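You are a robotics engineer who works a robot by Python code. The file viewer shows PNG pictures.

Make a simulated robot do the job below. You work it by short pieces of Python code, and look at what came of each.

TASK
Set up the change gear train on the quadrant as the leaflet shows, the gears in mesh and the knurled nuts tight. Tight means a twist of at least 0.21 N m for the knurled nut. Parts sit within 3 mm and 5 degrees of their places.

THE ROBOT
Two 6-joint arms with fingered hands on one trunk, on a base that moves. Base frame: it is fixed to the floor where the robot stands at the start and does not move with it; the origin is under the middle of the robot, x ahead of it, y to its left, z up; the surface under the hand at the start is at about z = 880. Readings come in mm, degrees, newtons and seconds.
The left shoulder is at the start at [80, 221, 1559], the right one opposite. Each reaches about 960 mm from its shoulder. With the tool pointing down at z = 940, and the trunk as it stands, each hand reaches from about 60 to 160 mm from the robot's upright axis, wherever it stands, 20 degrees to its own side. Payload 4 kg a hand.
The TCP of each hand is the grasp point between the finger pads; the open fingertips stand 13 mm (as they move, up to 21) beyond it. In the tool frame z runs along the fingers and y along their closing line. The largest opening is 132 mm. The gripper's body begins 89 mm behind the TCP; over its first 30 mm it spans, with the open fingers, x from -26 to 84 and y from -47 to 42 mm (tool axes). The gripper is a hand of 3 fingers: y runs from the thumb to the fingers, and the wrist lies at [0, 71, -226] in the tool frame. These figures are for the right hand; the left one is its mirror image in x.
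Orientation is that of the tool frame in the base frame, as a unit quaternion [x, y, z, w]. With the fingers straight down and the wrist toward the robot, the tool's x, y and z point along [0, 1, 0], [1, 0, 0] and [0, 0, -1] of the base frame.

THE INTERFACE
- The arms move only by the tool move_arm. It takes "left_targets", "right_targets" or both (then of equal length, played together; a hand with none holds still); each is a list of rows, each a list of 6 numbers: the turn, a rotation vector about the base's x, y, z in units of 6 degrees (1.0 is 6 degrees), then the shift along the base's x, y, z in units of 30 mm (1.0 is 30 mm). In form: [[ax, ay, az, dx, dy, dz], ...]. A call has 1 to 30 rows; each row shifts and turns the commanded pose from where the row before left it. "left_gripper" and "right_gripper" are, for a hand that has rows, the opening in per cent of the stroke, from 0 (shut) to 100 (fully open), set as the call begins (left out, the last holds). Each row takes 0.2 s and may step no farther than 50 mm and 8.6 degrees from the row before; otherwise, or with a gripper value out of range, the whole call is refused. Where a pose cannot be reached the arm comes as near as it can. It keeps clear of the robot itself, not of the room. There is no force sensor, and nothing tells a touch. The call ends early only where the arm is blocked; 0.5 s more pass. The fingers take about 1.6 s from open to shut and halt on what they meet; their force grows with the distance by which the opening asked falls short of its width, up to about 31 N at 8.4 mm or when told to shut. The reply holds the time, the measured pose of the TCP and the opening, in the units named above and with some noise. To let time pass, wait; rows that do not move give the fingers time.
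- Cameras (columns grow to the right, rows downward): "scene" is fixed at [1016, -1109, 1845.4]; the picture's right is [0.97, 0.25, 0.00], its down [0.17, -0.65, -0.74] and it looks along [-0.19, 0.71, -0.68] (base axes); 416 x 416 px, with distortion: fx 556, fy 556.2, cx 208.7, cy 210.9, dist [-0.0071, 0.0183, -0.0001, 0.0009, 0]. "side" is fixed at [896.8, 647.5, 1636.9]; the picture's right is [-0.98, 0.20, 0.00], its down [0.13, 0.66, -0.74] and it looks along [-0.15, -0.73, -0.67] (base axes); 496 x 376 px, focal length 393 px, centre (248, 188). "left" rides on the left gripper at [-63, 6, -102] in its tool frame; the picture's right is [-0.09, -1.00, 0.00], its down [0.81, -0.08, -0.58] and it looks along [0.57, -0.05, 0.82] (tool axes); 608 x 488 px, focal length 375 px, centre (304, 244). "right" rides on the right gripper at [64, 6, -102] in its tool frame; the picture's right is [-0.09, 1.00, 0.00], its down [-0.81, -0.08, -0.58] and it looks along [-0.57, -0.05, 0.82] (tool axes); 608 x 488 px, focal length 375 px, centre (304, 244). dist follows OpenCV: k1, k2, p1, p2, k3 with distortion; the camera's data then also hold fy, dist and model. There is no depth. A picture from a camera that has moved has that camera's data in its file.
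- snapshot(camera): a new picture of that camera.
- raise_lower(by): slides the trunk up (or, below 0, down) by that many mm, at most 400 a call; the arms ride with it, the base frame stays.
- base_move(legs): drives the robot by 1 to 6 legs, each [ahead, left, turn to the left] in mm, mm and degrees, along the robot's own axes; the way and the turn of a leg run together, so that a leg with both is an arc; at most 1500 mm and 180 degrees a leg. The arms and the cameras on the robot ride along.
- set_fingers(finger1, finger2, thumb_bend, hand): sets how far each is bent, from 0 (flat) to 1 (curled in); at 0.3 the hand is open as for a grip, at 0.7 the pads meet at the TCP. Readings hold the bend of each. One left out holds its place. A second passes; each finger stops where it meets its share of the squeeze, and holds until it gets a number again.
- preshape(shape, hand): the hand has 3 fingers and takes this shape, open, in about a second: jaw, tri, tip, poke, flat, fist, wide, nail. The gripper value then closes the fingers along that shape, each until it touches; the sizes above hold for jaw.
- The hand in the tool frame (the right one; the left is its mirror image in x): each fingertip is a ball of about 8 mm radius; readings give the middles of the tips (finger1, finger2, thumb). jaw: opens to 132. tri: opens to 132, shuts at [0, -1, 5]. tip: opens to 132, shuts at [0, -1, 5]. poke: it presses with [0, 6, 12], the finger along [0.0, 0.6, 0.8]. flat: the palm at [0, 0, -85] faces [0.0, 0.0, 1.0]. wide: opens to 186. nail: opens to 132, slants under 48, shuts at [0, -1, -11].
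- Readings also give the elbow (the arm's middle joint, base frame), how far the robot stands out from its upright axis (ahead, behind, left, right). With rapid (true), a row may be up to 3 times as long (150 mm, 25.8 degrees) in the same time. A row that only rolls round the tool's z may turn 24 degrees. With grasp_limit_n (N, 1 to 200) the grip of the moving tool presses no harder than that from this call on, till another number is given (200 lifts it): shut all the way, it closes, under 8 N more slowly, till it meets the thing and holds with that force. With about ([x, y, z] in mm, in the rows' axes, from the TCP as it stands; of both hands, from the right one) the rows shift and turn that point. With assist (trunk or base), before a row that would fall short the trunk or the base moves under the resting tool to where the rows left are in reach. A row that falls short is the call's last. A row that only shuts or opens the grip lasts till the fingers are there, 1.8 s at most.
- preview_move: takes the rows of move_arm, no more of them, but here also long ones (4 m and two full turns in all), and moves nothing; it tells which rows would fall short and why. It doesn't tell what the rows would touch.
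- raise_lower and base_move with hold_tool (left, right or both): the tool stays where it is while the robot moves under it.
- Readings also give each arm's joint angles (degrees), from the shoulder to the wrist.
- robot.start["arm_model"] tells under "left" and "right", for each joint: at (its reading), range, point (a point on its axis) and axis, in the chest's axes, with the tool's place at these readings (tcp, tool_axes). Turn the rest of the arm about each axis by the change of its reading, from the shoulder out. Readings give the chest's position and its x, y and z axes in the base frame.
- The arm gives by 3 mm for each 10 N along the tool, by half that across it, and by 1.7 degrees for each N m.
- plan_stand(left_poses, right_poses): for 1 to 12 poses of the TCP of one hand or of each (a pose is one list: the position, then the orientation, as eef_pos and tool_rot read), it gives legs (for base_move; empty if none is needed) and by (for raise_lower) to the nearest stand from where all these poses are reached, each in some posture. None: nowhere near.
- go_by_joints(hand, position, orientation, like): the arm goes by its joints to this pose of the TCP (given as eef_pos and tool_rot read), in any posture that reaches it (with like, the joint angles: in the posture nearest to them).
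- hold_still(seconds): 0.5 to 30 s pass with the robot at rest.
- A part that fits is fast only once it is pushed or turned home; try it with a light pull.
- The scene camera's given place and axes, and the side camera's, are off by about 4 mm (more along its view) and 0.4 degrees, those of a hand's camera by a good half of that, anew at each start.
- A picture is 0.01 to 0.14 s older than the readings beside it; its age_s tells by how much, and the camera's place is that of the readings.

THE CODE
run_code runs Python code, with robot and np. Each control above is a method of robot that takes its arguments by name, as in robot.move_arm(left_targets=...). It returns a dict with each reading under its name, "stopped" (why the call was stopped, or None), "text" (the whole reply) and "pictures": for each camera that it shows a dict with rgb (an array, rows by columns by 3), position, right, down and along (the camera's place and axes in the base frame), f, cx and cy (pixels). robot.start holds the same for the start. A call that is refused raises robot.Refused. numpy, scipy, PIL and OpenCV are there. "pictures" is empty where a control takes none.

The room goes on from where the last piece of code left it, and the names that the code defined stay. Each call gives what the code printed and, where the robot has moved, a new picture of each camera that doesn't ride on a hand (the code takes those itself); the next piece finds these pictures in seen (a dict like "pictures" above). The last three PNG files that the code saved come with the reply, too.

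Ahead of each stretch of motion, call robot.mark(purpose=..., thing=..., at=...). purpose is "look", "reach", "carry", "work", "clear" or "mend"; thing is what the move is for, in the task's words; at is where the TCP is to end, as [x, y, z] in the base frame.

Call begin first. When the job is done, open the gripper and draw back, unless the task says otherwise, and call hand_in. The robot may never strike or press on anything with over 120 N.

Request:
begin()

```text
The code runs in /workdir/runs/start0.
time_s: 0.0
left_eef_pos: [647.1, 220.6, 984.6]
left_tool_rot: [0.707, 0.707, 0.0, -0.001]
left_opening: 131.9
left_shape: jaw
left_bend: [0.3, 0.3, 0.3]
left_fingertips: [[-12.1, 73.8, 4.5], [12.3, 73.5, 4.9], [-0.4, -75.0, 3.3]]
left_joint angles: [-0.1, 54.4, 0.0, 14.7, 0.1, -108.9, 0.1]
left_elbow: [409.1, 220.9, 1372.0]
right_eef_pos: [600.2, -220.6, 941.2]
right_tool_rot: [0.707, 0.707, -0.001, -0.001]
right_opening: 131.9
right_shape: jaw
right_bend: [0.3, 0.3, 0.3]
right_fingertips: [[12.4, 74.6, 4.4], [-12.1, 74.3, 4.9], [0.3, -74.6, 3.3]]
right_joint angles: [0.0, 38.7, 0.0, 37.5, 0.0, -116.0, 0.0]
right_elbow: [341.9, -221.0, 1290.0]
trunk travel left (down, up): [-811.0, 29.0]
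robot x, y, heading: [2.6, 1.6, -0.0]
stands out: [772.0, 290.0, 293.0, 292.0]
chest position: [6.1, -0.4, 1558.6]
chest axes: [[1.0, 0.0, -0.0038], [0.0, 1.0, -0.0001], [0.0038, 0.0001, 1.0]]
at 0 s; pictures: scene, side
```

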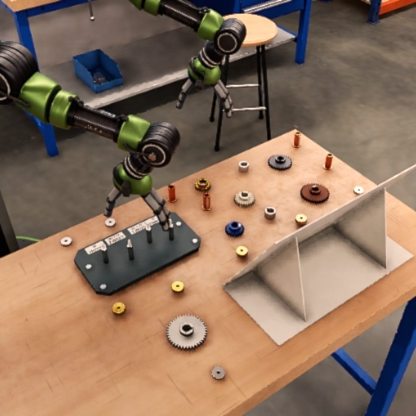

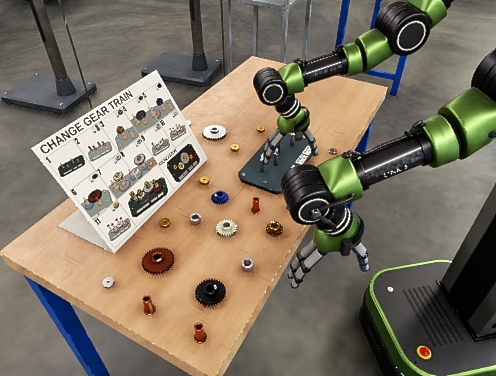

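```python
from PIL import Image
import cv2, json
print(robot.start.keys())
print(robot.start['arm_model'])
def save(p,name,scale=1,crop=None):
    im=Image.fromarray(p['rgb'] if isinstance(p,dict) else p)
    if crop: im=im.crop(crop)
    if scale!=1: im=im.resize((int(im.width*scale),int(im.height*scale)),Image.LANCZOS)
    im.save(name)
P={}
for c in ['scene','side','left','right']:
    r=robot.snapshot(camera=c)
    P[c]=r['pictures'][c]
    print(c,{k:v for k,v in P[c].items() if k!='rgb'})
save(P['left'],'l.png',2);save(P['right'],'r.png',2);save(P['side'],'s.png',5,(20,60,230,270))
```

```text
dict_keys(['stopped', 'text', 'time_s', 'left_eef_pos', 'left_tool_rot', 'left_opening', 'left_shape', 'left_bend', 'left_fingertips', 'left_joint angles', 'left_elbow', 'right_eef_pos', 'right_tool_rot', 'right_opening', 'right_shape', 'right_bend', 'right_fingertips', 'right_joint angles', 'right_elbow', 'trunk travel left (down, up)', 'robot x, y, heading', 'stands out', 'chest position', 'chest axes', 'pictures', 'arm_model'])
{'left': {'at': [-0.1, 54.36, 0.0, 14.7, 0.06, -108.93, 0.1], 'range': [[-107.0, 107.0], [-66.0, 124.0], [0.0, 0.0], [2.0, 147.0], [-164.0, 164.0], [-115.0, 115.0], [-172.0, 172.0]], 'point': [[73.6, 220.7, 104.1], [74.0, 220.7, 0.4], [165.7, 220.6, -64.8], [401.6, 220.2, -186.0], [490.5, 220.0, -260.2], [708.1, 219.7, -342.5], [663.4, 219.7, -396.4]], 'axis': [[-0.0038, -0.0001, 1.0], [-0.0017, -1.0, -0.0001], [0.0, 0.0, 0.0], [-0.0017, -1.0, -0.0001], [-0.9353, 0.0016, 0.3539], [-0.0013, -1.0, 0.001], [0.6382, -0.0001, 0.7699]], 'slides': [False, False, False, False, False, False, False], 'tcp': [638.7, 219.7, -568.5], 'tool_axes': [[0.0, 1.0, 0.0001], [1.0, 0.0, 0.006], [0.006, 0.0001, -1.0]]}, 'right': {'at': [0.0, 38.67, 0.0, 37.45, 0.0, -115.99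, 0.01], 'range': [[-107.0, 107.0], [-66.0, 124.0], [0.0, 0.0], [2.0, 147.0], [-164.0, 164.0], [-115.0, 115.0], [-172.0, 172.0]], 'point': [[73.6, -221.0, 104.0], [74.0, -220.9, 0.4], [144.7, -220.9, -87.1], [339.0, -220.9, -267.6], [436.4, -220.9, -330.3], [662.4, -220.9, -385.2], [617.7, -220.9, -439.1]], 'axis': [[0.0038, 0.0001, -1.0], [0.0, -1.0, -0.0001], [0.0, 0.0, 0.0], [0.0, -1.0, -0.0001], [0.9717, 0.0, -0.236], [0.0, -1.0, 0.0], [-0.638, 0.0, -0.77]], 'slides': [False, False, False, False, False, False, False], 'tcp': [593.1, -220.9, -611.3], 'tool_axes': [[0.0002, 1.0, -0.0001], [1.0, -0.0002, 0.0062], [0.0062, -0.0001, -1.0]]}}
scene {'position': array([ 1016. , -1109. ,  1845.4]), 'right': array([0.9674, 0.2533, 0.    ]), 'down': array([ 0.1713, -0.6543, -0.7365]), 'along': array([-0.1865,  0.7125, -0.6764]), 'f': 556.0, 'cx': 208.7, 'cy': 210.9, 'fy': 556.2, 'dist': array([-0.0071,  0.0183, -0.0001,  0.0009,  0.    ]), 'model': 'radial', 'age_s': 0.073}
side {'position': array([ 896.8,  647.5, 1636.9]), 'right': array([-0.9803,  0.1976,  0.    ]), 'down': array([ 0.1323,  0.6565, -0.7426]), 'along': array([-0.1467, -0.728 , -0.6697]), 'f': 392.7, 'cx': 248.0, 'cy': 188.0, 'age_s': 0.072}
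left {'position': array([ 650.7,  155.9, 1086.6]), 'right': array([-0.9958, -0.0919,  0.0023]), 'down': array([-0.0739,  0.8149,  0.5749]), 'along': array([-0.0547,  0.5723, -0.8182]), 'f': 375.0, 'cx': 304.0, 'cy': 244.0, 'age_s': 0.076}
right {'position': array([ 606.3, -155.7, 1045.5]), 'right': array([ 0.9958, -0.0917, -0.0015]), 'down': array([-0.0741, -0.8143,  0.5758]), 'along': array([-0.054 , -0.5732, -0.8176]), 'f': 375.0, 'cx': 304.0, 'cy': 244.0, 'age_s': 0.066}
at 0 s; pictures: l.png, r.png, s.png
```

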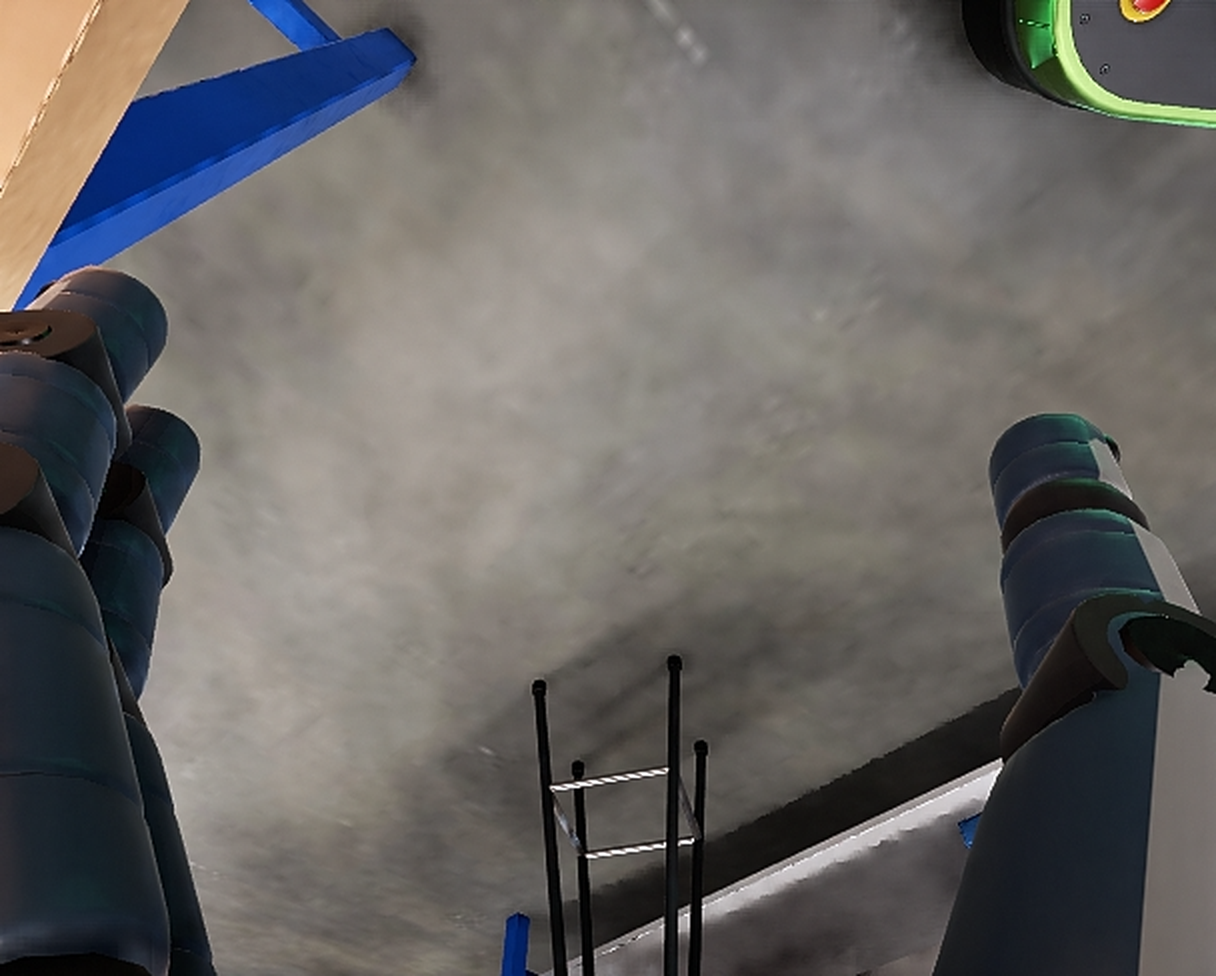

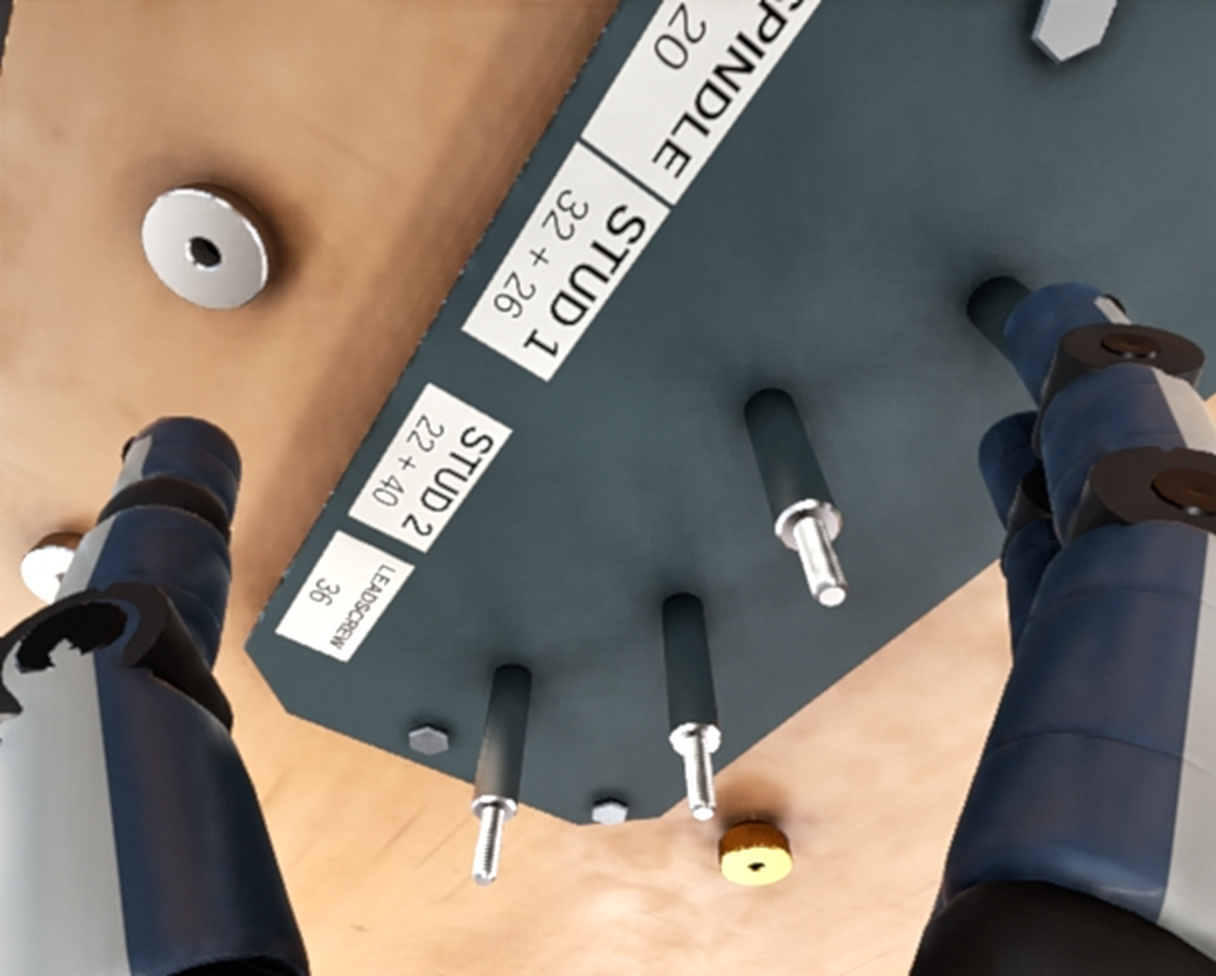

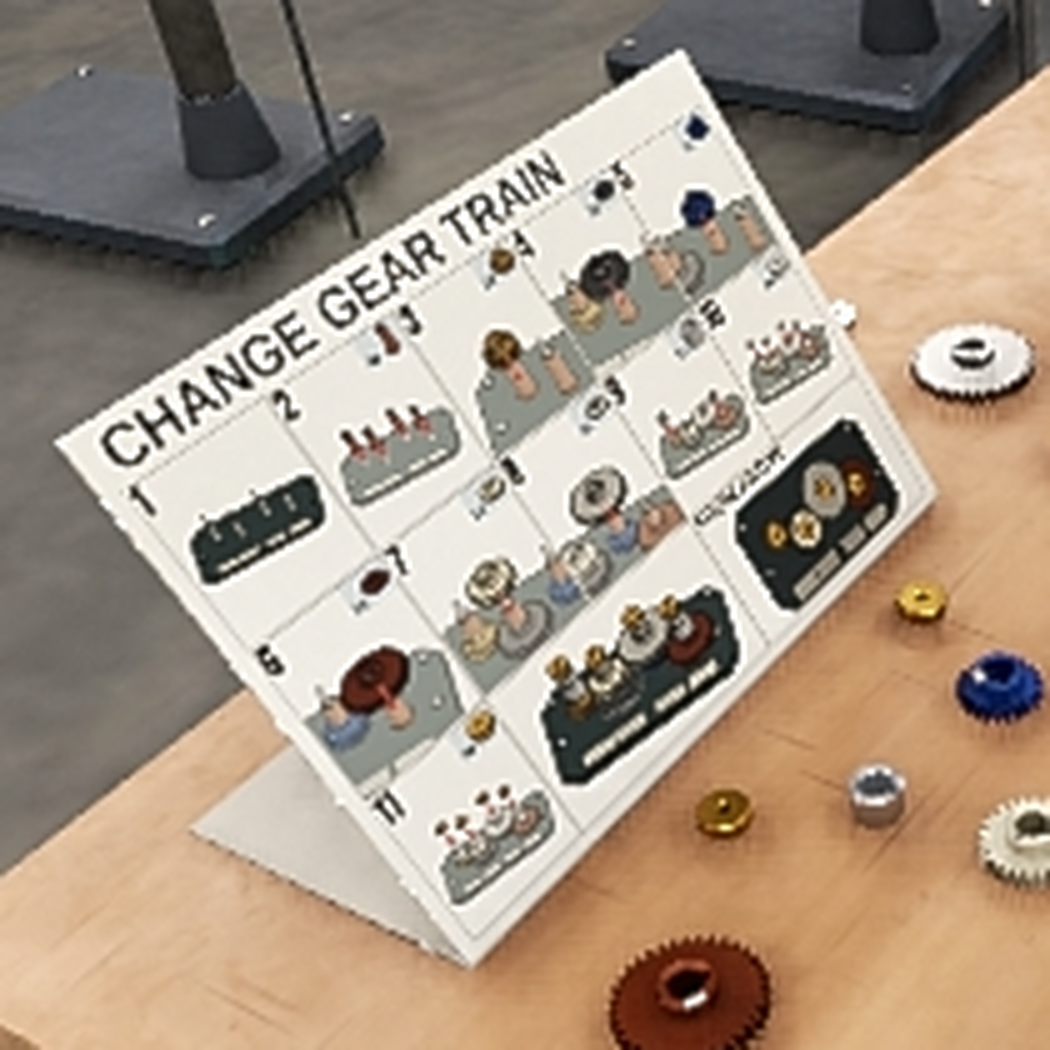

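```python
def avg(cam,n=6):
    ims=[robot.snapshot(camera=cam)['pictures'][cam] for i in range(n)]
    p=dict(ims[0]); p['rgb']=np.mean([i['rgb'].astype(float) for i in ims],0).round().astype(np.uint8); return p
S0=avg('scene'); D0=avg('side')
save(S0,'a.png',4,(40,110,416,400)); save(D0,'b.png',4,(80,100,380,376))
```

```text
at 0 s; pictures: a.png, b.png
```

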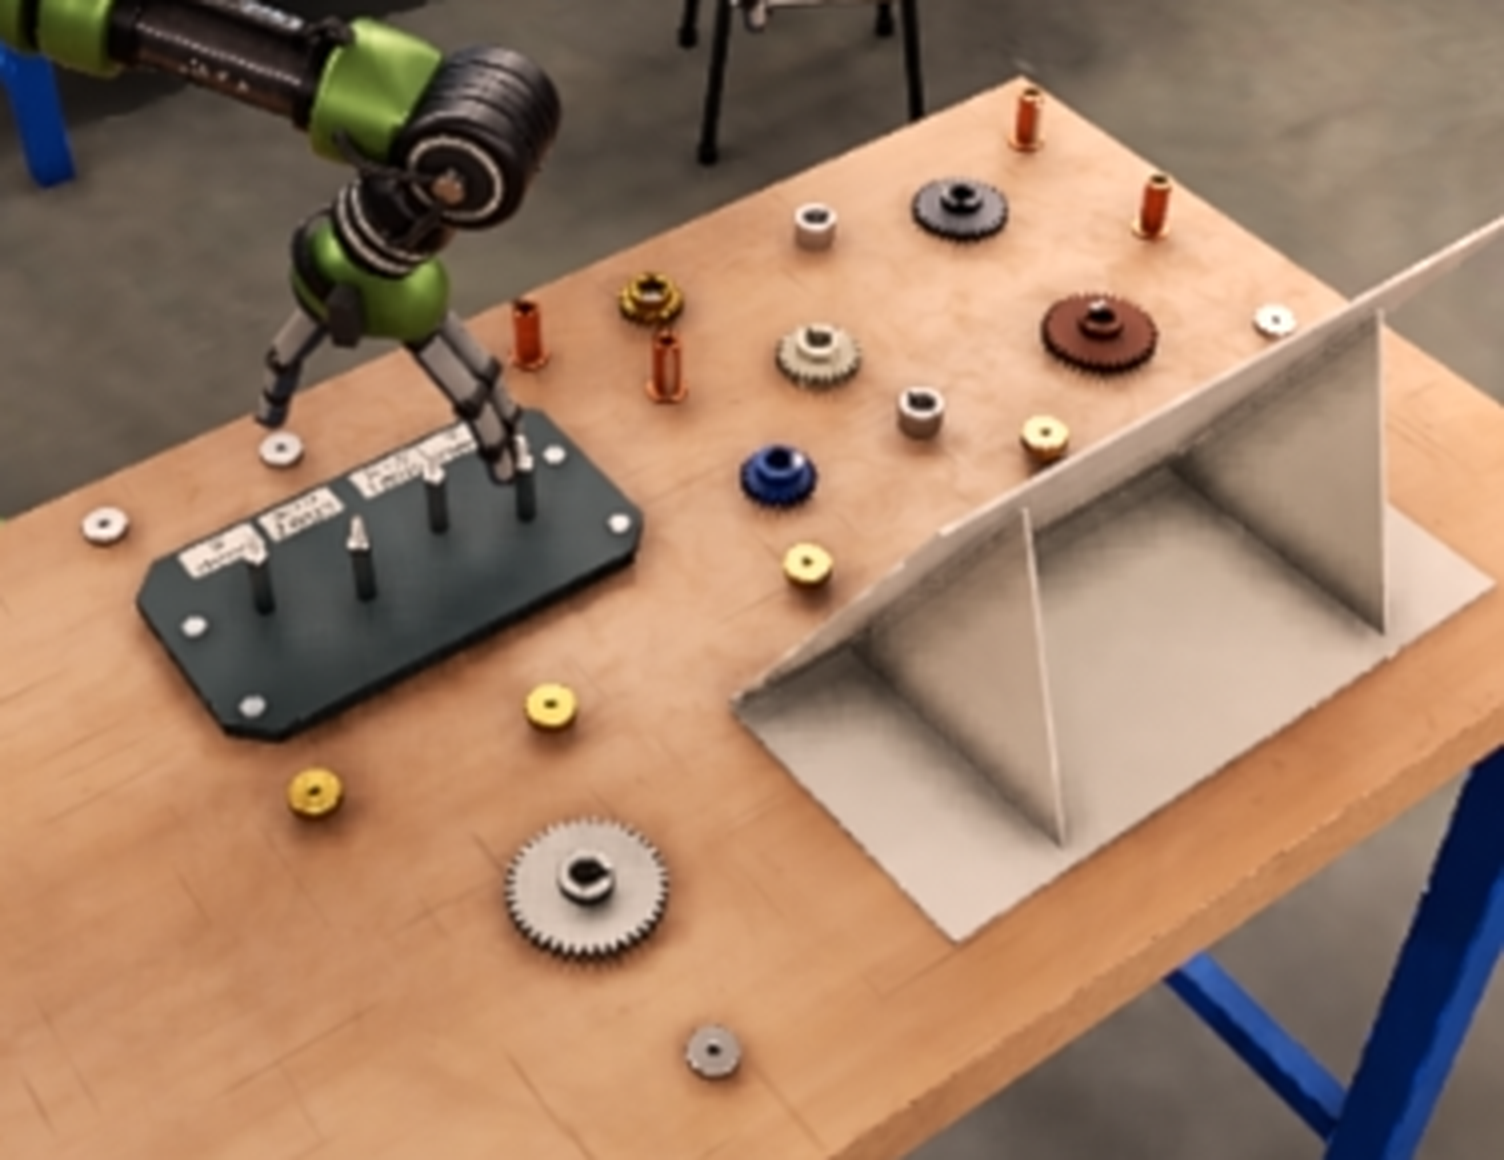

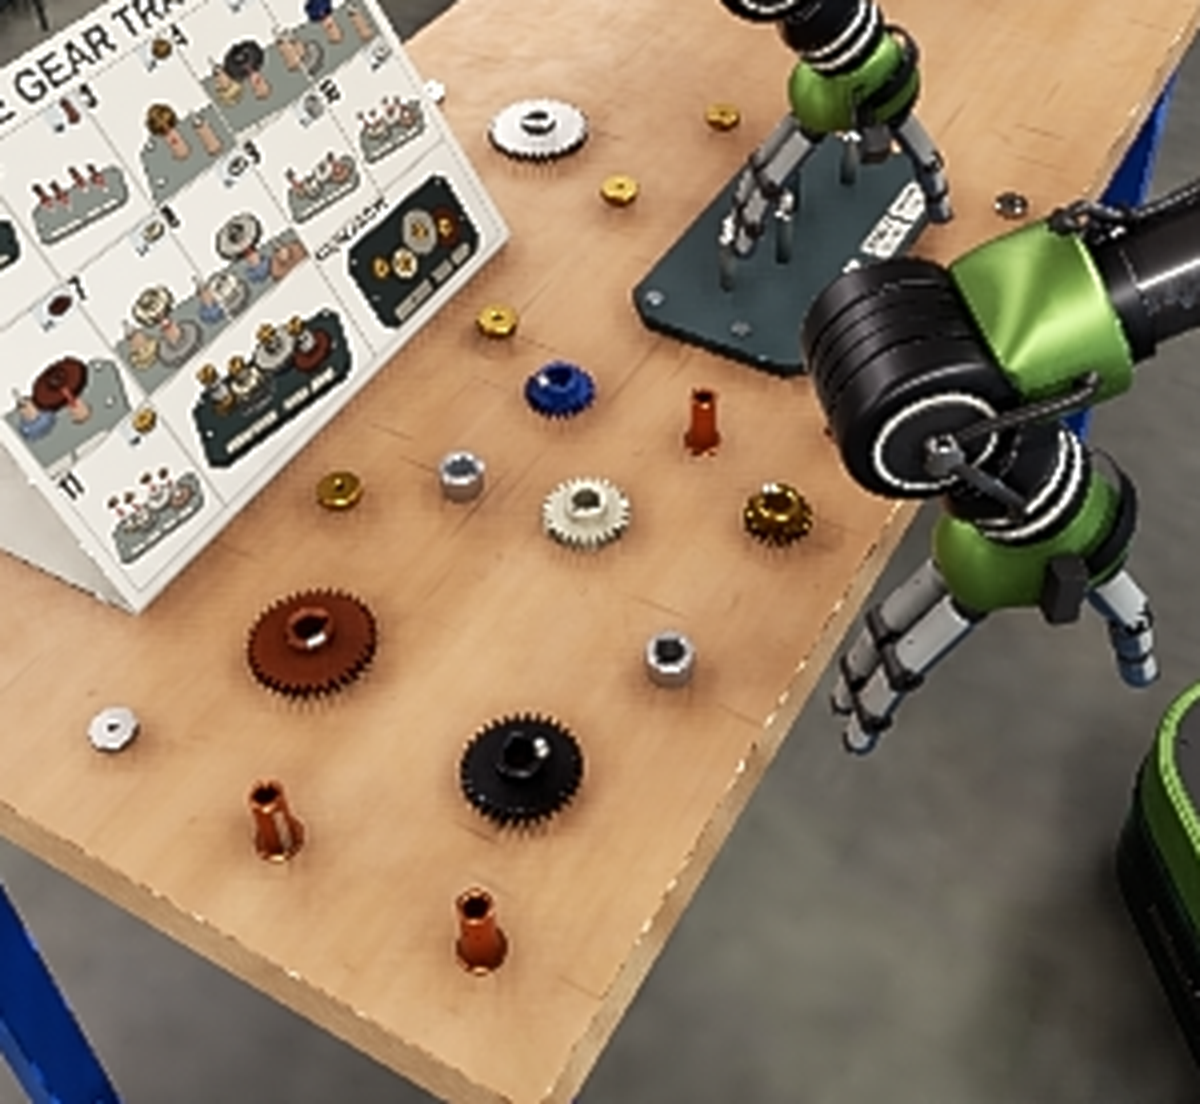

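```python
from scipy.spatial.transform import Rotation as Rot
np.set_printoptions(precision=2,suppress=True,linewidth=160)
def ray(p,u,v):
    x=(u-p['cx'])/p['f']; y=(v-p['cy'])/p.get('fy',p['f'])
    if 'dist' in p:
        q=cv2.undistortPoints(np.array([[[x,y]]],float),np.eye(3),np.array(p['dist']))[0,0]; x,y=q
    d=np.array(p['right'])*x+np.array(p['down'])*y+np.array(p['along']); return np.array(p['position'],float),d/np.linalg.norm(d)
def onz(p,u,v,z):
    o,d=ray(p,u,v); return o+d*(z-o[2])/d[2]
def proj(p,X):
    X=np.asarray(X,float)-p['position']; z=X@p['along']; x=X@p['right']/z; y=X@p['down']/z
    if 'dist' in p:
        k1,k2,p1,p2,k3=p['dist']; r2=x*x+y*y; s=1+k1*r2+k2*r2*r2+k3*r2**3
        x,y=x*s+2*p1*x*y+p2*(r2+2*x*x), y*s+p1*(r2+2*y*y)+2*p2*x*y
    return np.stack([p['cx']+p['f']*x,p['cy']+p.get('fy',p['f'])*y],-1)
def tri(rs):
    A=np.zeros((3,3));b=np.zeros(3)
    for o,d in rs:
        M=np.eye(3)-np.outer(d,d);A+=M;b+=M@o
    X=np.linalg.solve(A,b); return X,[np.linalg.norm(np.cross(X-o,d)) for o,d in rs]
sc=lambda u,v:(40+u/4-0.5,110+v/4-0.5); sd=lambda u,v:(80+u/4-0.5,100+v/4-0.5)
pairs={'bushA_top':((1031,93),(476,903)),'bushB_top':((1159,180),(266,793)),'bushC_top':((668,338),(704,398)),
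'g32':((960,191),(520,748)),'g36':((1101,312),(310,624)),'g26':((818,337),(585,498)),'g20':((651,284),(778,499)),'g22':((779,460),(560,376)),'g40':((587,872),(538,120)),
'sp1':((815,215),(670,650)),'sp2':((921,402),(462,467)),'n1':((1045,432),(340,486)),'n2':((807,562),(497,317)),'n3':((551,704),(619,186)),'n4':((315,790),(722,114)),
'w1':((1275,319),(113,728)),'w2':((714,1050),(432,90)),'w3':((104,524),(1011,204)),'tablecorner':((1022,75),(545,1130)),
'bolt1':((620,522),(655,298)),'bolt2':((554,454),(741,329)),'leafcorner':((735,705),(508,236))}
for k,(a,b) in pairs.items():
    X,e=tri([ray(S0,*sc(*a)),ray(D0,*sd(*b))]); print(k,X,np.round(e,1))
for k,a in {'bushD_base':(528,358),'w4':(281,448)}.items(): print(k,onz(S0,*sc(*a),872))
R0=P['right']
for k,(a,b) in {'s1top':((433,455),(831,596)),'s2top':((358,518),(703,812)),'s3top':((257,535),(484,877)),'s1base':((438,527),(770,408)),'s2base':((366,595),(683,605)),'s3base':((264,608),(513,675)),'s0base':((526,515),(998,305)),'w4':((281,448),(204,252)),'n4':((315,790),(756,865)),'b3':((194,625),(428,738)),'b4':((252,705),(609,809))}.items():
    X,e=tri([ray(S0,*sc(*a)),ray(R0,b[0]/2-.5,b[1]/2-.5)]); print(k,X,np.round(e,1))
```

```text
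bushA_top [919.85 247.11 925.5 ] [5.4 5.4]
bushB_top [1019.64  164.31  925.55] [5.3 5.3]
bushC_top [735.44 -78.55 925.14] [5.2 5.2]
g32 [886.77 148.48 903.18] [4.9 4.9]
g36 [997.12  40.01 903.98] [5.4 5.4]
g26 [822.95 -27.92 902.09] [4.8 4.8]
g20 [703.61  -2.32 902.15] [5.1 5.1]
g22 [ 822.69 -144.96  900.69] [5.7 5.7]
g40 [ 794.38 -464.37  898.26] [5.3 5.3]
sp1 [793.63  99.02 901.47] [5.1 5.1]
sp2 [897.54 -71.9  900.9 ] [5.7 5.7]
n1 [976.4  -75.38 896.38] [5.9 5.9]
n2 [ 857.26 -220.83  896.5 ] [5.1 5.1]
n3 [ 743.36 -360.81  896.26] [5.2 5.2]
n4 [ 638.97 -447.56  894.42] [4.7 4.7]
w1 [1109.72   79.58  888.87] [5.2 5.2]
w2 [ 879.23 -542.64  889.49] [7. 7.]
w3 [ 439.12 -286.85  886.93] [4.5 4.5]
tablecorner [903.3  340.33 877.47] [7.1 7.1]
bolt1 [ 742.07 -217.2   897.52] [5.6 5.6]
bolt2 [ 687.62 -171.08  897.65] [4.8 4.8]
leafcorner [ 838.44 -327.64  885.75] [6.5 6.5]
bushD_base [640.42 -63.54 872.  ]
w4 [ 514.78 -185.7   872.  ]
s1top [ 639.46 -245.53  951.56] [4.1 4.1]
s2top [ 616.16 -304.88  953.23] [3.8 3.8]
s3top [ 564.62 -328.76  951.71] [4.4 4.4]
s1base [ 638.57 -243.86  889.94] [2.8 2.8]
s2base [ 615.95 -305.86  889.76] [2.8 2.8]
s3base [ 562.87 -330.1   890.3 ] [2.5 2.5]
s0base [ 686.97 -222.42  890.31] [3.2 3.2]
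w4 [ 518.99 -197.89  886.35] [2.8 2.8]
n4 [ 639.43 -446.21  890.66] [3. 3.]
b3 [ 530.89 -354.53  893.05] [2. 2.]
b4 [ 585.5  -400.93  892.27] [2.2 2.2]
at 0 s; pictures: none, as the robot has not moved
```

```python
from scipy.optimize import least_squares
AM=robot.start['arm_model']
def fk_chest(h,q,full=False):
    m=AM[h]; R=np.eye(3); t=np.zeros(3); pts=[]
    for i in range(7):
        a=np.array(m['axis'][i]); p=np.array(m['point'][i]); pts.append(R@p+t)
        if np.linalg.norm(a)<.5: continue
        Ri=Rot.from_rotvec(a/np.linalg.norm(a)*np.radians(q[i]-m['at'][i])).as_matrix()
        t=t+R@(p-Ri@p); R=R@Ri
    out=(R@np.array(m['tcp'])+t, R@np.array(m['tool_axes']).T)
    return out+(pts,) if full else out
def Rdown(yaw):
    # yaw = heading (deg) of tool y axis in base frame
    y=np.array([np.cos(np.radians(yaw)),np.sin(np.radians(yaw)),0]); z=np.array([0,0,-1.]); return np.stack([np.cross(y,z),y,z],1)
IDX=[0,1,3,4,5,6]
def ik_chest(h,p,R,q0):
    m=AM[h]; rg=np.array(m['range'])[IDX]
    def f(x):
        q=np.zeros(7);q[IDX]=x; pp,RR=fk_chest(h,q)
        return np.r_[pp-p,Rot.from_matrix(RR@R.T).as_rotvec()*300]
    s=least_squares(f,np.clip(np.array(q0)[IDX],rg[:,0]+.01,rg[:,1]-.01),bounds=(rg[:,0],rg[:,1]),max_nfev=60)
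    q=np.zeros(7);q[IDX]=s.x; return q,np.linalg.norm(s.fun)
for h in ['left','right']:
    print(h,fk_chest(h,robot.start[h+'_joint angles'])[0]+robot.start['chest position'])
# table edges
for nm,p,f,pts in [('scene front',S0,sc,[(10,520),(250,413),(600,258),(800,172),(1022,75)]),('side front',D0,sd,[(545,1090),(700,840),(870,550),(1180,60)]),('leaf',D0,sd,[(138,610),(508,236)]),('leaf',S0,sc,[(735,712),(957,942),(1492,582)])]:
    print(nm,[onz(p,*f(*a),877).round() for a in pts])
print('leaf top', onz(D0,20+683/5,60+50/5,1100), tri([ray(D0,20+683/5-.5,60+50/5-.5),ray(S0,*sc(940,532))]))
for h in ['right']:
  for dz in [-660,-560,-460,-360]:
    for r in [350,450,550,650]:
        p=np.array([74+r,-221,dz]); res={}
        q,e=ik_chest(h,p,Rdown(180),[0,40,0,60,0,-40,0]) if False else (None,None)
        q=np.array(AM[h]['at']); line=[]
        for yaw in range(0,181,30):
            q,e=ik_chest(h,p,Rdown(yaw),q); line.append((yaw,q[IDX].round().astype(int).tolist() if e<1 else None))
        print(dz,r,line)
```

```text
left [645.32 219.13 990.46]
right [ 599.78 -221.28  947.81]
scene front [array([ 381., -292.,  877.]), array([ 486., -165.,  877.]), array([659.,  44., 877.]), array([772., 176., 877.]), array([910., 341., 877.])]
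side front [array([894., 321., 877.]), array([794., 207., 877.]), array([645.,  28., 877.]), array([ 199., -480.,  877.])]
leaf [array([1098.,  -14.,  877.]), array([ 831., -341.,  877.])]
leaf [array([ 845., -326.,  877.]), array([ 990., -444.,  877.]), array([1255., -116.,  877.])]
leaf top [ 946.95 -520.24 1100.  ] (array([ 949.62, -422.55, 1146.19]), [np.float64(5.7260579009494625), np.float64(5.726057900949515)])
-660 350 [(0, None), (30, None), (60, [-9, 2, 84, -32, -111, -56]), (90, [-11, -3, 90, -39, -95, -79]), (120, [-11, -9, 95, -39, -75, -103]), (150, [-7, -13, 99, -28, -56, -133]), (180, None)]
-660 450 [(0, None), (30, [-4, 23, 55, -18, -114, -28]), (60, [-7, 19, 62, -32, -105, -55]), (90, [-9, 13, 70, -39, -91, -79]), (120, [-8, 6, 78, -39, -73, -104]), (150, [-5, 2, 84, -27, -55, -135]), (180, None)]
-660 550 [(0, None), (30, None), (60, None), (90, None), (120, None), (150, None), (180, None)]
-660 650 [(0, None), (30, None), (60, None), (90, None), (120, None), (150, None), (180, None)]
-560 350 [(0, None), (30, None), (60, None), (90, [-11, -4, 107, -41, -107, -90]), (120, [-11, -9, 112, -37, -88, -113]), (150, [-7, -14, 116, -24, -71, -142]), (180, None)]
-560 450 [(0, None), (30, None), (60, None), (90, [-9, 11, 89, -41, -104, -90]), (120, [-8, 6, 96, -37, -86, -114]), (150, [-5, 1, 101, -23, -70, -143]), (180, None)]
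-560 550 [(0, None), (30, None), (60, [-6, 35, 52, -34, -110, -60]), (90, [-7, 28, 64, -40, -97, -86]), (120, [-7, 22, 74, -37, -80, -112]), (150, [-4, 17, 81, -23, -66, -142]), (180, None)]
-560 650 [(0, None), (30, None), (60, None), (90, None), (120, None), (150, None), (180, None)]
-460 350 [(0, None), (30, None), (60, None), (90, None), (120, None), (150, None), (180, None)]
-460 450 [(0, None), (30, None), (60, None), (90, None), (120, None), (150, None), (180, None)]
-460 550 [(0, None), (30, None), (60, None), (90, None), (120, None), (150, None), (180, None)]
-460 650 [(0, None), (30, None), (60, None), (90, None), (120, None), (150, None), (180, None)]
-360 350 [(0, None), (30, None), (60, None), (90, None), (120, None), (150, None), (180, None)]
-360 450 [(0, None), (30, None), (60, None), (90, None), (120, None), (150, None), (180, None)]
-360 550 [(0, None), (30, None), (60, None), (90, None), (120, None), (150, None), (180, None)]
-360 650 [(0, None), (30, None), (60, None), (90, None), (120, None), (150, None), (180, None)]
at 0 s; pictures: none, as the robot has not moved
```

```python
import time
TH=np.radians(-40.0); EV=np.array([np.cos(TH),np.sin(TH),0]); EU=np.array([-np.sin(TH),np.cos(TH),0])
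def uv(X): return np.array([np.dot(X[:2],EU[:2]),np.dot(X[:2],EV[:2])])
def xy(u,v,z=0): return EU*u+EV*v+np.array([0,0,z])
def wrap(a): return (a+180)%360-180
def Ry_(a): return Rot.from_rotvec([0,-np.radians(a),0]).as_matrix()
def ik(h,p,R):
    # analytic; chest axes. returns q (7) or None, margin
    s=1 if h=='left' else -1
    if h=='left':
        M=np.diag([1,-1,1.]); p=M@p; R=M@R@np.diag([-1,1,1.])
    W=p+R@np.array([0,70.7,-225.7]); d=W-np.array([74,-221,0.4])
    az=np.arctan2(d[1],d[0]); r=np.hypot(d[0],d[1]); L=np.hypot(r,d[2]); a,b=376.9,344.1
    if L>a+b: return None,-(L-a-b)/5-20
    e=np.degrees(np.arccos(np.clip((L*L-a*a-b*b)/(2*a*b),-1,1)))
    up=np.degrees(np.arctan2(d[2],r)-np.arctan2(b*np.sin(np.radians(e)),a+b*np.cos(np.radians(e))))
    q2=38.67+(up+45.32); q4=37.45+(e-25.34)
    Rz=Rot.from_rotvec([0,0,az]).as_matrix(); Ra=Rz@Ry_(q2-38.67+q4-37.45)
    R0_=np.array(AM['right']['tool_axes']).T
    Rw=Ra.T@R@R0_.T
    a5=np.array([.9717,0,-.236]); a6=np.array([0,-1.,0]); a7=np.array([-.638,0,-.77]); n=np.cross(a5,a6)
    t=Rw@a7; q6=-np.degrees(np.arccos(np.clip(t@a5,-1,1))); 
    q5=np.degrees(np.arctan2(-(t@a6),t@n)) 
    R5=Rot.from_rotvec(a5/np.linalg.norm(a5)*np.radians(q5)).as_matrix(); R6=Ry_(q6+115.99)
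    R7=(R5@R6).T@Rw; q7=np.degrees(Rot.from_matrix(R7).as_rotvec()@a7)
    q=np.array([-np.degrees(az),q2,0,q4,q5,q6,q7]); rg=np.array(AM['right']['range'])[IDX]
    return q,min((q[IDX]-rg[:,0]).min(),(rg[:,1]-q[IDX]).min(),(e-5))
print(ik('right',np.array([74+450,-221,-660.]),Rdown(90)), ik('right',np.array(AM['right']['tcp']),np.array(AM['right']['tool_axes']).T),ik('left',np.array(AM['left']['tcp']),np.array(AM['left']['tool_axes']).T))
for dz in [-700,-660,-620,-580,-500,-400,-300]:
    print('dz',dz)
    for r in [300,350,400,450,500,550,600,650,700,750]:
        print('  ',r,''.join('#' if ik('right',np.array([74+r,-221,dz*1.]),Rdown(y))[1]>1 else '.' for y in range(0,181,5)))
```

```text
(array([ -8.93,  12.6 ,   0.  ,  70.49, -39.42, -90.56, -78.89]), np.float64(24.43717244925955)) (array([  -0.01,   38.67,    0.  ,   37.46,    0.01, -116.  ,    0.01]), np.float64(-0.9950359466097041)) (array([  -0.12,   54.21,    0.  ,   15.  ,    0.07, -109.1 ,    0.11]), np.float64(-2.1098455895008588))
dz -700
   300 ........############################.
   350 .......#############################.
   400 ..##################################.
   450 ####################################.
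   500 ............########################.
   550 .....................###############.
   600 ..............................######.
   650 .....................................
   700 .....................................
   750 .....................................
dz -660
   300 ...........#########################.
   350 ...........########################..
   400 ..........#########################..
   450 .......############################..
   500 ###################################..
   550 ...............####################..
   600 .......................#############.
   650 .....................................
   700 .....................................
   750 .....................................
dz -620
   300 ..............#####################..
   350 .............######################..
   400 .............######################..
   450 ...........########################..
   500 ........###########################..
   550 .........##########################..
   600 ...................################..
   650 ...........................#########.
   700 .....................................
   750 .....................................
dz -580
   300 ................###################..
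   350 ...............####################..
   400 ...............####################..
   450 ..............#####################..
   500 ............#######################..
   550 .....##############################..
   600 ...............####################..
   650 .......................############..
   700 .....................................
   750 .....................................
dz -500
   300 ...................################..
   350 ...................################..
   400 ..................#################..
   450 .................##################..
   500 ................###################..
   550 ...............####################..
   600 ..........#########################..
   650 .................##################..
   700 .........................##########..
   750 .....................................
dz -400
   300 ........................###########..
   350 .......................############..
   400 ......................#############..
   450 .....................##############..
   500 ....................###############..
   550 ...................################..
   600 .................##################..
   650 ..........#.#######################..
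   700 ...................################..
   750 ............................#######..
dz -300
   300 .....................................
   350 .....................................
   400 ..............................####...
   450 ...........................#######...
   500 .........................#########...
   550 .......................###########...
   600 .....................#############...
   650 ..................################...
   700 ................###################..
   750 .........................##########..
at 0 s; pictures: none, as the robot has not moved
```

```python
rs=[robot.snapshot(camera='right') for i in range(12)]
print(rs[0]['text'])
for k in ['right_eef_pos','right_tool_rot','right_opening','right_fingertips','right_joint angles','robot x, y, heading','chest position']:
    a=np.array([r[k] for r in rs]); print(k,np.round(a.mean(0),4).tolist(),np.round(a.std(0),4).tolist())
a=np.array([r['pictures']['right']['position'] for r in rs]); print(a.mean(0),a.std(0))
a=np.array([r['pictures']['right']['along'] for r in rs]); print(a.mean(0).tolist(),a.std(0).tolist())
print([r['time_s'] for r in rs])
a=np.array([r['pictures']['right']['rgb'] for r in rs]).astype(float); print(a.std(0).mean())
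import inspect
print([m for m in dir(robot) if not m.startswith('_')])
```

```text
taken
Traceback (most recent call last):
  File "code6", line 5, in <module>
    a=np.array([r[k] for r in rs]); print(k,np.round(a.mean(0),4).tolist(),np.round(a.std(0),4).tolist())
                ~^^^
KeyError: 'right_eef_pos'
at 0 s; pictures: none, as the robot has not moved
```

```python
print(rs[0].keys())
a=np.array([r['pictures']['right']['position'] for r in rs]); print(a)
a=np.array([r['pictures']['right']['along'] for r in rs]); print(a.tolist())
a=np.array([r['pictures']['right']['rgb'] for r in rs]).astype(float); print(a.std(0).mean())
print([m for m in dir(robot) if not m.startswith('_')])
print(robot.start['text'])
print(robot.preview_move(right_targets=[[0,0,0,0,0,1]]))
```

```text
dict_keys(['stopped', 'text', 'taken', 'pictures'])
[[ 606.3 -155.7 1045.5]
 [ 606.3 -155.7 1045.5]
 [ 606.3 -155.7 1045.5]
 [ 606.3 -155.7 1045.5]
 [ 606.3 -155.7 1045.5]
 [ 606.3 -155.7 1045.5]
 [ 606.3 -155.7 1045.5]
 [ 606.3 -155.7 1045.5]
 [ 606.3 -155.7 1045.5]
 [ 606.3 -155.7 1045.5]
 [ 606.3 -155.7 1045.5]
 [ 606.3 -155.7 1045.5]]
[[-0.054, -0.5732, -0.8176], [-0.054, -0.5732, -0.8176], [-0.054, -0.5732, -0.8176], [-0.054, -0.5732, -0.8176], [-0.054, -0.5732, -0.8176], [-0.054, -0.5732, -0.8176], [-0.054, -0.5732, -0.8176], [-0.054, -0.5732, -0.8176], [-0.054, -0.5732, -0.8176], [-0.054, -0.5732, -0.8176], [-0.054, -0.5732, -0.8176], [-0.054, -0.5732, -0.8176]]
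6.577134334005243
['Refused', 'start']
time_s: 0.0
left_eef_pos: [647.1, 220.6, 984.6]
left_tool_rot: [0.707, 0.707, 0.0, -0.001]
left_opening: 131.9
left_shape: jaw
left_bend: [0.3, 0.3, 0.3]
left_fingertips: [[-12.1, 73.8, 4.5], [12.3, 73.5, 4.9], [-0.4, -75.0, 3.3]]
left_joint angles: [-0.1, 54.4, 0.0, 14.7, 0.1, -108.9, 0.1]
left_elbow: [409.1, 220.9, 1372.0]
right_eef_pos: [600.2, -220.6, 941.2]
right_tool_rot: [0.707, 0.707, -0.001, -0.001]
right_opening: 131.9
right_shape: jaw
right_bend: [0.3, 0.3, 0.3]
right_fingertips: [[12.4, 74.6, 4.4], [-12.1, 74.3, 4.9], [0.3, -74.6, 3.3]]
right_joint angles: [0.0, 38.7, 0.0, 37.5, 0.0, -116.0, 0.0]
right_elbow: [341.9, -221.0, 1290.0]
trunk travel left (down, up): [-811.0, 29.0]
robot x, y, heading: [2.6, 1.6, -0.0]
stands out: [772.0, 290.0, 293.0, 292.0]
chest position: [6.1, -0.4, 1558.6]
chest axes: [[1.0, 0.0, -0.0038], [0.0, 1.0, -0.0001], [0.0038, 0.0001, 1.0]]
{'stopped': None, 'text': 'right hand would fall short: row 1 (row 1: joint 5 at its end (1 is at the shoulder); short by 30.0 mm and 0.0 degrees; no clear posture reaches the last pose from here; it does with the base 600.0 mm ahead and 0.0 to the left; it does with the tool turned by [21.0, -21.0, 0.0] degrees about the base axes; with assist the robot looks for a place from which the rows are in reach)\nright fingertips at the last pose, as now bent (base frame): [[672.0, -209.0, 969.0], [672.0, -233.0, 969.0], [523.0, -221.0, 970.0]]', 'right hand would fall short': 'row 1 (row 1: joint 5 at its end (1 is at the shoulder); short by 30.0 mm and 0.0 degrees; no clear posture reaches the last pose from here; it does with the base 600.0 mm ahead and 0.0 to the left; it does with the tool turned by [21.0, -21.0, 0.0] degrees about the base axes; with assist the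 robot looks for a place from which the rows are in reach)', 'right fingertips at the last pose, as now bent (base frame)': [[672.0, -209.0, 969.0], [672.0, -233.0, 969.0], [523.0, -221.0, 970.0]], 'pictures': {}}
at 0 s; pictures: scene, side
```

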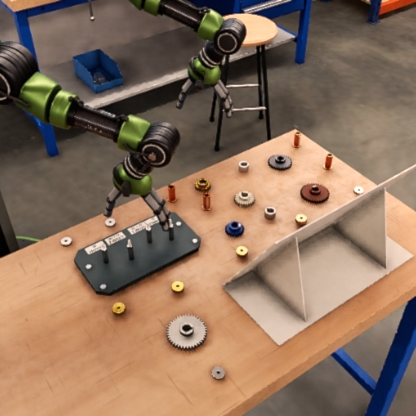

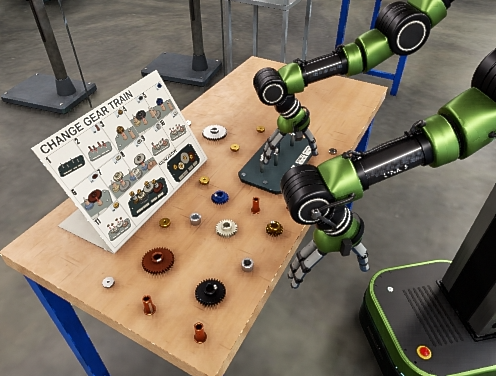

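```python
from scipy.spatial.transform import Slerp
import pickle,os
ST=dict(robot.start)
def meas(h,r=None):
    r=r or ST; return np.array(r[h+'_eef_pos'],float),Rot.from_quat(r[h+'_tool_rot']).as_matrix()
CMD={h:meas(h) for h in ['left','right']}
LOG=[]
def upd(r):
    for k,v in r.items():
        if k!='pictures': ST[k]=v
    LOG.append(({k:v for k,v in r.items() if k!='pictures'},{h:(CMD[h][0].copy(),CMD[h][1].copy()) for h in CMD}))
def chest(): return np.array(ST['chest position'],float),np.array(ST['chest axes'],float).T
def ikw(h,p,R,ch=None):
    c,C=ch or chest(); return ik(h,C.T@(p-c),C.T@R)
def fkw(h,q,ch=None):
    # q in right-arm convention
    c,C=ch or chest(); p,R=fk_chest('right',q)
    if h=='left':
        M=np.diag([1,-1,1.]); p=M@p; R=M@R@np.diag([-1,1,1.])
    return c+C@p, C@Rot.from_matrix(R).as_matrix()
def rows_from(p0,R0,poses):
    rows=[]
    for p,R in poses:
        rows.append(np.r_[np.degrees(Rot.from_matrix(R@R0.T).as_rotvec())/6,(p-p0)/30].tolist()); p0,R0=p,R
    return rows
def resample(poses,vs=40,ws=8,n=None,ease=True):
    # poses: dense polyline incl. start. returns stepped poses
    ps=np.array([p for p,R in poses]); Rs=Rot.from_matrix([R for p,R in poses])
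    d=np.maximum(np.linalg.norm(np.diff(ps,axis=0),axis=1)/vs,np.degrees((Rs[1:]*Rs[:-1].inv()).magnitude())/ws)+1e-7
    s=np.r_[0,np.cumsum(d)]
    need=int(np.ceil(s[-1]+(1.0 if ease and s[-1]>1.5 else 0)-1e-4)); n=max(n or 0,need,1)
    w=np.ones(n)
    if ease and n>2 and s[-1]>1.5: w[0]=w[-1]=0.5
    t=np.clip(np.cumsum(w)/w.sum()*s[-1],0,s[-1]); sl=Slerp(s,Rs)
    return [(np.array([np.interp(x,s,ps[:,i]) for i in range(3)]),sl(x).as_matrix()) for x in t]
def run(L=None,Rr=None,gl=None,gr=None,preview=False,verbose=True,**kw):
    # L,Rr : lists of stepped poses
    n=max(len(L or []),len(Rr or [])); out=None
    seq={'left':L,'right':Rr}; g={'left':gl,'right':gr}
    for h in seq:
        if seq[h] is not None: seq[h]=list(seq[h])+[seq[h][-1] if len(seq[h]) else CMD[h]]*(n-len(seq[h]))
    cur={h:CMD[h] for h in CMD}
    for a in range(0,n,30):
        args=dict(kw)
        for h in seq:
            if seq[h] is not None:
                args[h+'_targets']=rows_from(*cur[h],seq[h][a:a+30]); cur[h]=seq[h][a:a+30][-1]
                if g[h] is not None and a==0 and not preview: args[h+'_gripper']=float(g[h])
        if preview:
            print(robot.preview_move(**args)['text']); return
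        out=robot.move_arm(**args)
        for h in seq:
            if seq[h] is not None: CMD[h]=cur[h]
        upd(out)
        if out['stopped']:
            print('STOPPED',out['stopped']); print(out['text']); break
    if verbose:
        for h in seq:
            if seq[h] is not None: show(h)
    return out
def show(h):
    p,R=meas(h); e=p-CMD[h][0]; er=np.degrees(Rot.from_matrix(R@CMD[h][1].T).as_rotvec())
    print(f"t={ST['time_s']} {h} pos",p,'err',e,'roterr',er,'open',ST[h+'_opening'])
def jpath(h,qs,N=40):
    from scipy.interpolate import PchipInterpolator
    qs=np.array(qs); d=np.r_[0,np.cumsum(np.abs(np.diff(qs,axis=0)).max(1))]
    f=PchipInterpolator(d,qs); return [fkw(h,f(x)) for x in np.linspace(0,d[-1],N)]
def fixends(path,a,b):
    n=len(path); out=[]
    dp0=a[0]-path[0][0]; dp1=b[0]-path[-1][0]
    r0=Rot.from_matrix(a[1]@path[0][1].T).as_rotvec(); r1=Rot.from_matrix(b[1]@path[-1][1].T).as_rotvec()
    for i,(p,R) in enumerate(path):
        t=i/(n-1); out.append((p+dp0*(1-t)+dp1*t,Rot.from_rotvec(r0*(1-t)+r1*t).as_matrix()@R))
    return out
def rotax(ax,deg): ax=np.array(ax,float); return Rot.from_rotvec(ax/np.linalg.norm(ax)*np.radians(deg)).as_matrix()
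# targets in robot-relative coordinates (robot now at about origin, heading 0)
B=np.array([2.6,1.6,0])
RL=rotax([0,-1,0],22)@Rdown(-90+5)
camL=np.array([480,192,1175.]); pL=camL-RL@np.array([-63,6,-102.])+B
RR=Rdown(165); pR=np.array([345,-50,1020.])+B
print('left',pL,ikw('left',pL,RL),'right',ikw('right',pR,RR))
qL0=ikw('left',*CMD['left'])[0]; qR0=ikw('right',*CMD['right'])[0]
wpR=(CMD['right'][0]+[-6,0,60],rotax([0,-1,0],13)@CMD['right'][1]); print(ikw('right',*wpR))
pathL=fixends(jpath('left',[qL0,ikw('left',pL,RL)[0]]),CMD['left'],(pL,RL))
pathR=fixends(jpath('right',[qR0,ikw('right',*wpR)[0],ikw('right',pR,RR)[0]],80),CMD['right'],(pR,RR))
sR=resample(pathR); sL=resample(pathL,n=len(sR))
for (p,R),(p2,R2) in zip(sR,sL): print(p.round(),[(p+R@np.array(t)).round() for t in ([12,74,5],[-12,74,5],[0,-75,4])],round(ikw('right',p,R)[1],1),p2.round(),round(ikw('left',p2,R2)[1],1))
run(sL,sR,preview=True)
```

```text
left [ 578.52  205.07 1103.74] (array([ -11.55,   10.42,    0.  ,  106.04,  -43.98, -103.55,  -81.29]), np.float64(11.446919245351566)) right (array([ -43.67,  -15.45,    0.  ,  121.52,  -33.66,  -83.76, -124.41]), np.float64(25.48394764829108))
(array([  -0.09,   24.27,    0.  ,   72.78,    0.05, -124.22,    0.09]), np.float64(-9.223653935696518))
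Traceback (most recent call last):
  File "code8", line 85, in <module>
    pathL=fixends(jpath('left',[qL0,ikw('left',pL,RL)[0]]),CMD['left'],(pL,RL))
                  ~~~~~^^^^^^^^^^^^^^^^^^^^^^^^^^^^^^^^^^^
  File "code8", line 67, in jpath
    qs=np.array(qs); d=np.r_[0,np.cumsum(np.abs(np.diff(qs,axis=0)).max(1))]
ValueError: setting an array element with a sequence. The requested array has an inhomogeneous shape after 1 dimensions. The detected shape was (2,) + inhomogeneous part.
at 0 s; pictures: none, as the robot has not moved
```

```python
def body(fn,**kw):
    c0,C0=chest(); h0=ST['robot x, y, heading'][2]
    r=fn(**kw); upd(r)
    for h in CMD: CMD[h]=meas(h)
    print(r['stopped'],'t',r['time_s'],r['robot x, y, heading'],r['chest position'],r['trunk travel left (down, up)'],r['left_eef_pos'],r['right_eef_pos'])
    return r
R0=avg('right',10); ST0=dict(ST)
robot.mark(purpose='look',thing='leaflet',at=[895,-107,1104])
r=body(robot.raise_lower,by=29)
R1=avg('right',10); ST1=dict(ST)
print(r['text'])
qL0=np.array(ST['left_joint angles']); qR0=np.array(ST['right_joint angles'])
qLt=ikw('left',pL,RL)[0]; qRt=ikw('right',pR,RR)[0]
pathL=fixends(jpath('left',[qL0,qLt]),CMD['left'],(pL,RL))
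pathR=fixends(jpath('right',[qR0,qR0+[-2,2,0,7,-6,4,-12],qR0+[-10,-12,0,38,-28,12,-55],qRt],80),CMD['right'],(pR,RR))
sR=resample(pathR); sL=resample(pathL,n=len(sR))
for (p,R),(p2,R2) in zip(sR,sL): print(p.round(),[(p+R@np.array(t)).round() for t in ([12,74,5],[-12,74,5],[0,-75,4])],round(ikw('right',p,R)[1],1),p2.round(),round(ikw('left',p2,R2)[1],1))
run(sL,sR,preview=True)
```

```text
None t 1.2 [2.6, 1.6, -0.0] [6.0, -0.1, 1587.8] [-840.0, 0.0] [647.7, 219.0, 1014.4] [600.5, -220.9, 971.2]
time_s: 1.2
left_eef_pos: [647.7, 219.0, 1014.4]
left_tool_rot: [0.707, 0.707, -0.001, -0.001]
left_opening: 131.9
left_shape: jaw
left_bend: [0.3, 0.3, 0.3]
left_fingertips: [[-12.1, 73.8, 4.5], [12.3, 73.5, 4.9], [-0.4, -75.0, 3.3]]
left_joint angles: [-0.1, 54.5, 0.0, 14.4, 0.1, -108.9, 0.1]
left_elbow: [405.9, 219.1, 1401.1]
right_eef_pos: [600.5, -220.9, 971.2]
right_tool_rot: [0.707, 0.707, -0.001, -0.002]
right_opening: 131.9
right_shape: jaw
right_bend: [0.3, 0.3, 0.3]
right_fingertips: [[12.4, 74.6, 4.4], [-12.1, 74.3, 4.9], [0.3, -74.6, 3.3]]
right_joint angles: [-0.1, 38.8, 0.0, 37.3, 0.0, -116.0, 0.1]
right_elbow: [345.6, -220.7, 1317.8]
trunk travel left (down, up): [-840.0, 0.0]
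robot x, y, heading: [2.6, 1.6, -0.0]
stands out: [773.0, 290.0, 293.0, 293.0]
chest position: [6.0, -0.1, 1587.8]
chest axes: [[1.0, 0.0, -0.0042], [0.0, 1.0, 0.0], [0.0042, 0.0, 1.0]]
[ 617. -218.  981.] [array([ 691., -203.,  980.]), array([ 692., -227.,  979.]), array([ 543., -222.,  974.])] 1.9 [ 651.  218. 1013.] -21.2
[ 650. -213. 1003.] [array([ 721., -191., 1009.]), array([ 725., -215., 1008.]), array([ 577., -222.,  989.])] 3.2 [ 657.  215. 1010.] -20.9
[ 677. -205. 1025.] [array([ 745., -176., 1036.]), array([ 751., -199., 1037.]), array([ 607., -222., 1005.])] 4.5 [ 662.  213. 1007.] -20.5
[ 695. -198. 1043.] [array([ 758., -161., 1058.]), array([ 767., -183., 1059.]), array([ 629., -224., 1018.])] 5.6 [ 667.  210. 1006.] -1.5
[ 705. -193. 1056.] [array([ 762., -148., 1074.]), array([ 773., -169., 1076.]), array([ 644., -227., 1029.])] 6.5 [ 670.  208. 1005.] 7.1
[ 706. -188. 1065.] [array([ 757., -136., 1084.]), array([ 770., -155., 1087.]), array([ 652., -231., 1037.])] 7.4 [ 673.  205. 1004.] 10.4
[ 701. -183. 1071.] [array([ 744., -124., 1088.]), array([ 760., -141., 1092.]), array([ 653., -234., 1042.])] 8.3 [ 675.  202. 1005.] 10.2
[ 691. -176. 1073.] [array([ 725., -111., 1089.]), array([ 743., -126., 1094.]), array([ 651., -233., 1046.])] 9.4 [ 676.  200. 1006.] 10.2
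[ 678. -164. 1074.] [array([ 703.,  -94., 1088.]), array([ 723., -106., 1094.]), array([ 646., -227., 1049.])] 10.6 [ 676.  198. 1008.] 10.3
[ 664. -147. 1075.] [array([ 679.,  -74., 1087.]), array([ 700.,  -84., 1094.]), array([ 641., -214., 1050.])] 12.1 [ 675.  196. 1010.] 10.5
[ 647. -129. 1073.] [array([ 652.,  -55., 1085.]), array([ 674.,  -62., 1091.]), array([ 633., -199., 1050.])] 13.7 [ 674.  194. 1013.] 10.7
[ 627. -112. 1070.] [array([ 622.,  -38., 1080.]), array([ 644.,  -41., 1086.]), array([ 623., -184., 1049.])] 15.3 [ 671.  192. 1017.] 10.9
[ 604.  -96. 1066.] [array([ 589.,  -23., 1073.]), array([ 612.,  -23., 1080.]), array([ 610., -168., 1046.])] 17.0 [ 667.  191. 1022.] 11.2
[ 580.  -82. 1060.] [array([ 555.,  -11., 1066.]), array([ 578.,   -7., 1072.]), array([ 595., -153., 1043.])] 18.8 [ 662.  190. 1027.] 11.5
[ 554.  -69. 1055.] [array([ 520.,   -2., 1059.]), array([ 542.,    5., 1064.]), array([ 578., -138., 1039.])] 20.7 [ 657.  189. 1033.] 11.9
[ 527.  -58. 1049.] [array([ 484.,    4., 1051.]), array([ 505.,   13., 1056.]), array([ 560., -124., 1035.])] 22.5 [ 650.  189. 1039.] 12.2
[ 499.  -50. 1043.] [array([ 448.,    6., 1043.]), array([ 468.,   18., 1048.]), array([ 541., -111., 1031.])] 24.4 [ 642.  190. 1047.] 12.6
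[ 470.  -44. 1037.] [array([ 413.,    4., 1036.]), array([ 431.,   20., 1040.]), array([ 520., -100., 1028.])] 26.4 [ 633.  191. 1055.] 13.0
[ 442.  -41. 1032.] [array([ 379.,   -0., 1030.]), array([ 395.,   17., 1033.]), array([ 498.,  -90., 1024.])] 28.4 [ 623.  193. 1064.] 13.3
[ 414.  -40. 1028.] [array([ 346.,   -8., 1024.]), array([ 359.,   11., 1026.]), array([ 476.,  -81., 1021.])] 30.4 [ 612.  195. 1074.] 13.7
[ 387.  -42. 1024.] [array([ 315.,  -19., 1020.]), array([ 326.,    2., 1021.]), array([ 454.,  -75., 1019.])] 32.4 [ 599.  199. 1085.] 14.2
[ 360.  -46. 1021.] [array([ 286.,  -33., 1016.]), array([ 294.,  -10., 1017.]), array([ 431.,  -70., 1017.])] 31.1 [ 586.  203. 1097.] 14.6
[ 348.  -48. 1020.] [array([ 273.,  -41., 1015.]), array([ 279.,  -18., 1015.]), array([ 420.,  -68., 1016.])] 29.9 [ 579.  205. 1104.] 14.8
every row is in reach
left fingertips at the last pose, as now bent (base frame): [[569.0, 131.0, 1099.0], [592.0, 133.0, 1108.0], [568.0, 281.0, 1099.0]]
right fingertips at the last pose, as now bent (base frame): [[271.0, -41.0, 1017.0], [277.0, -18.0, 1017.0], [418.0, -68.0, 1017.0]]
at 1 s; pictures: scene, side
```

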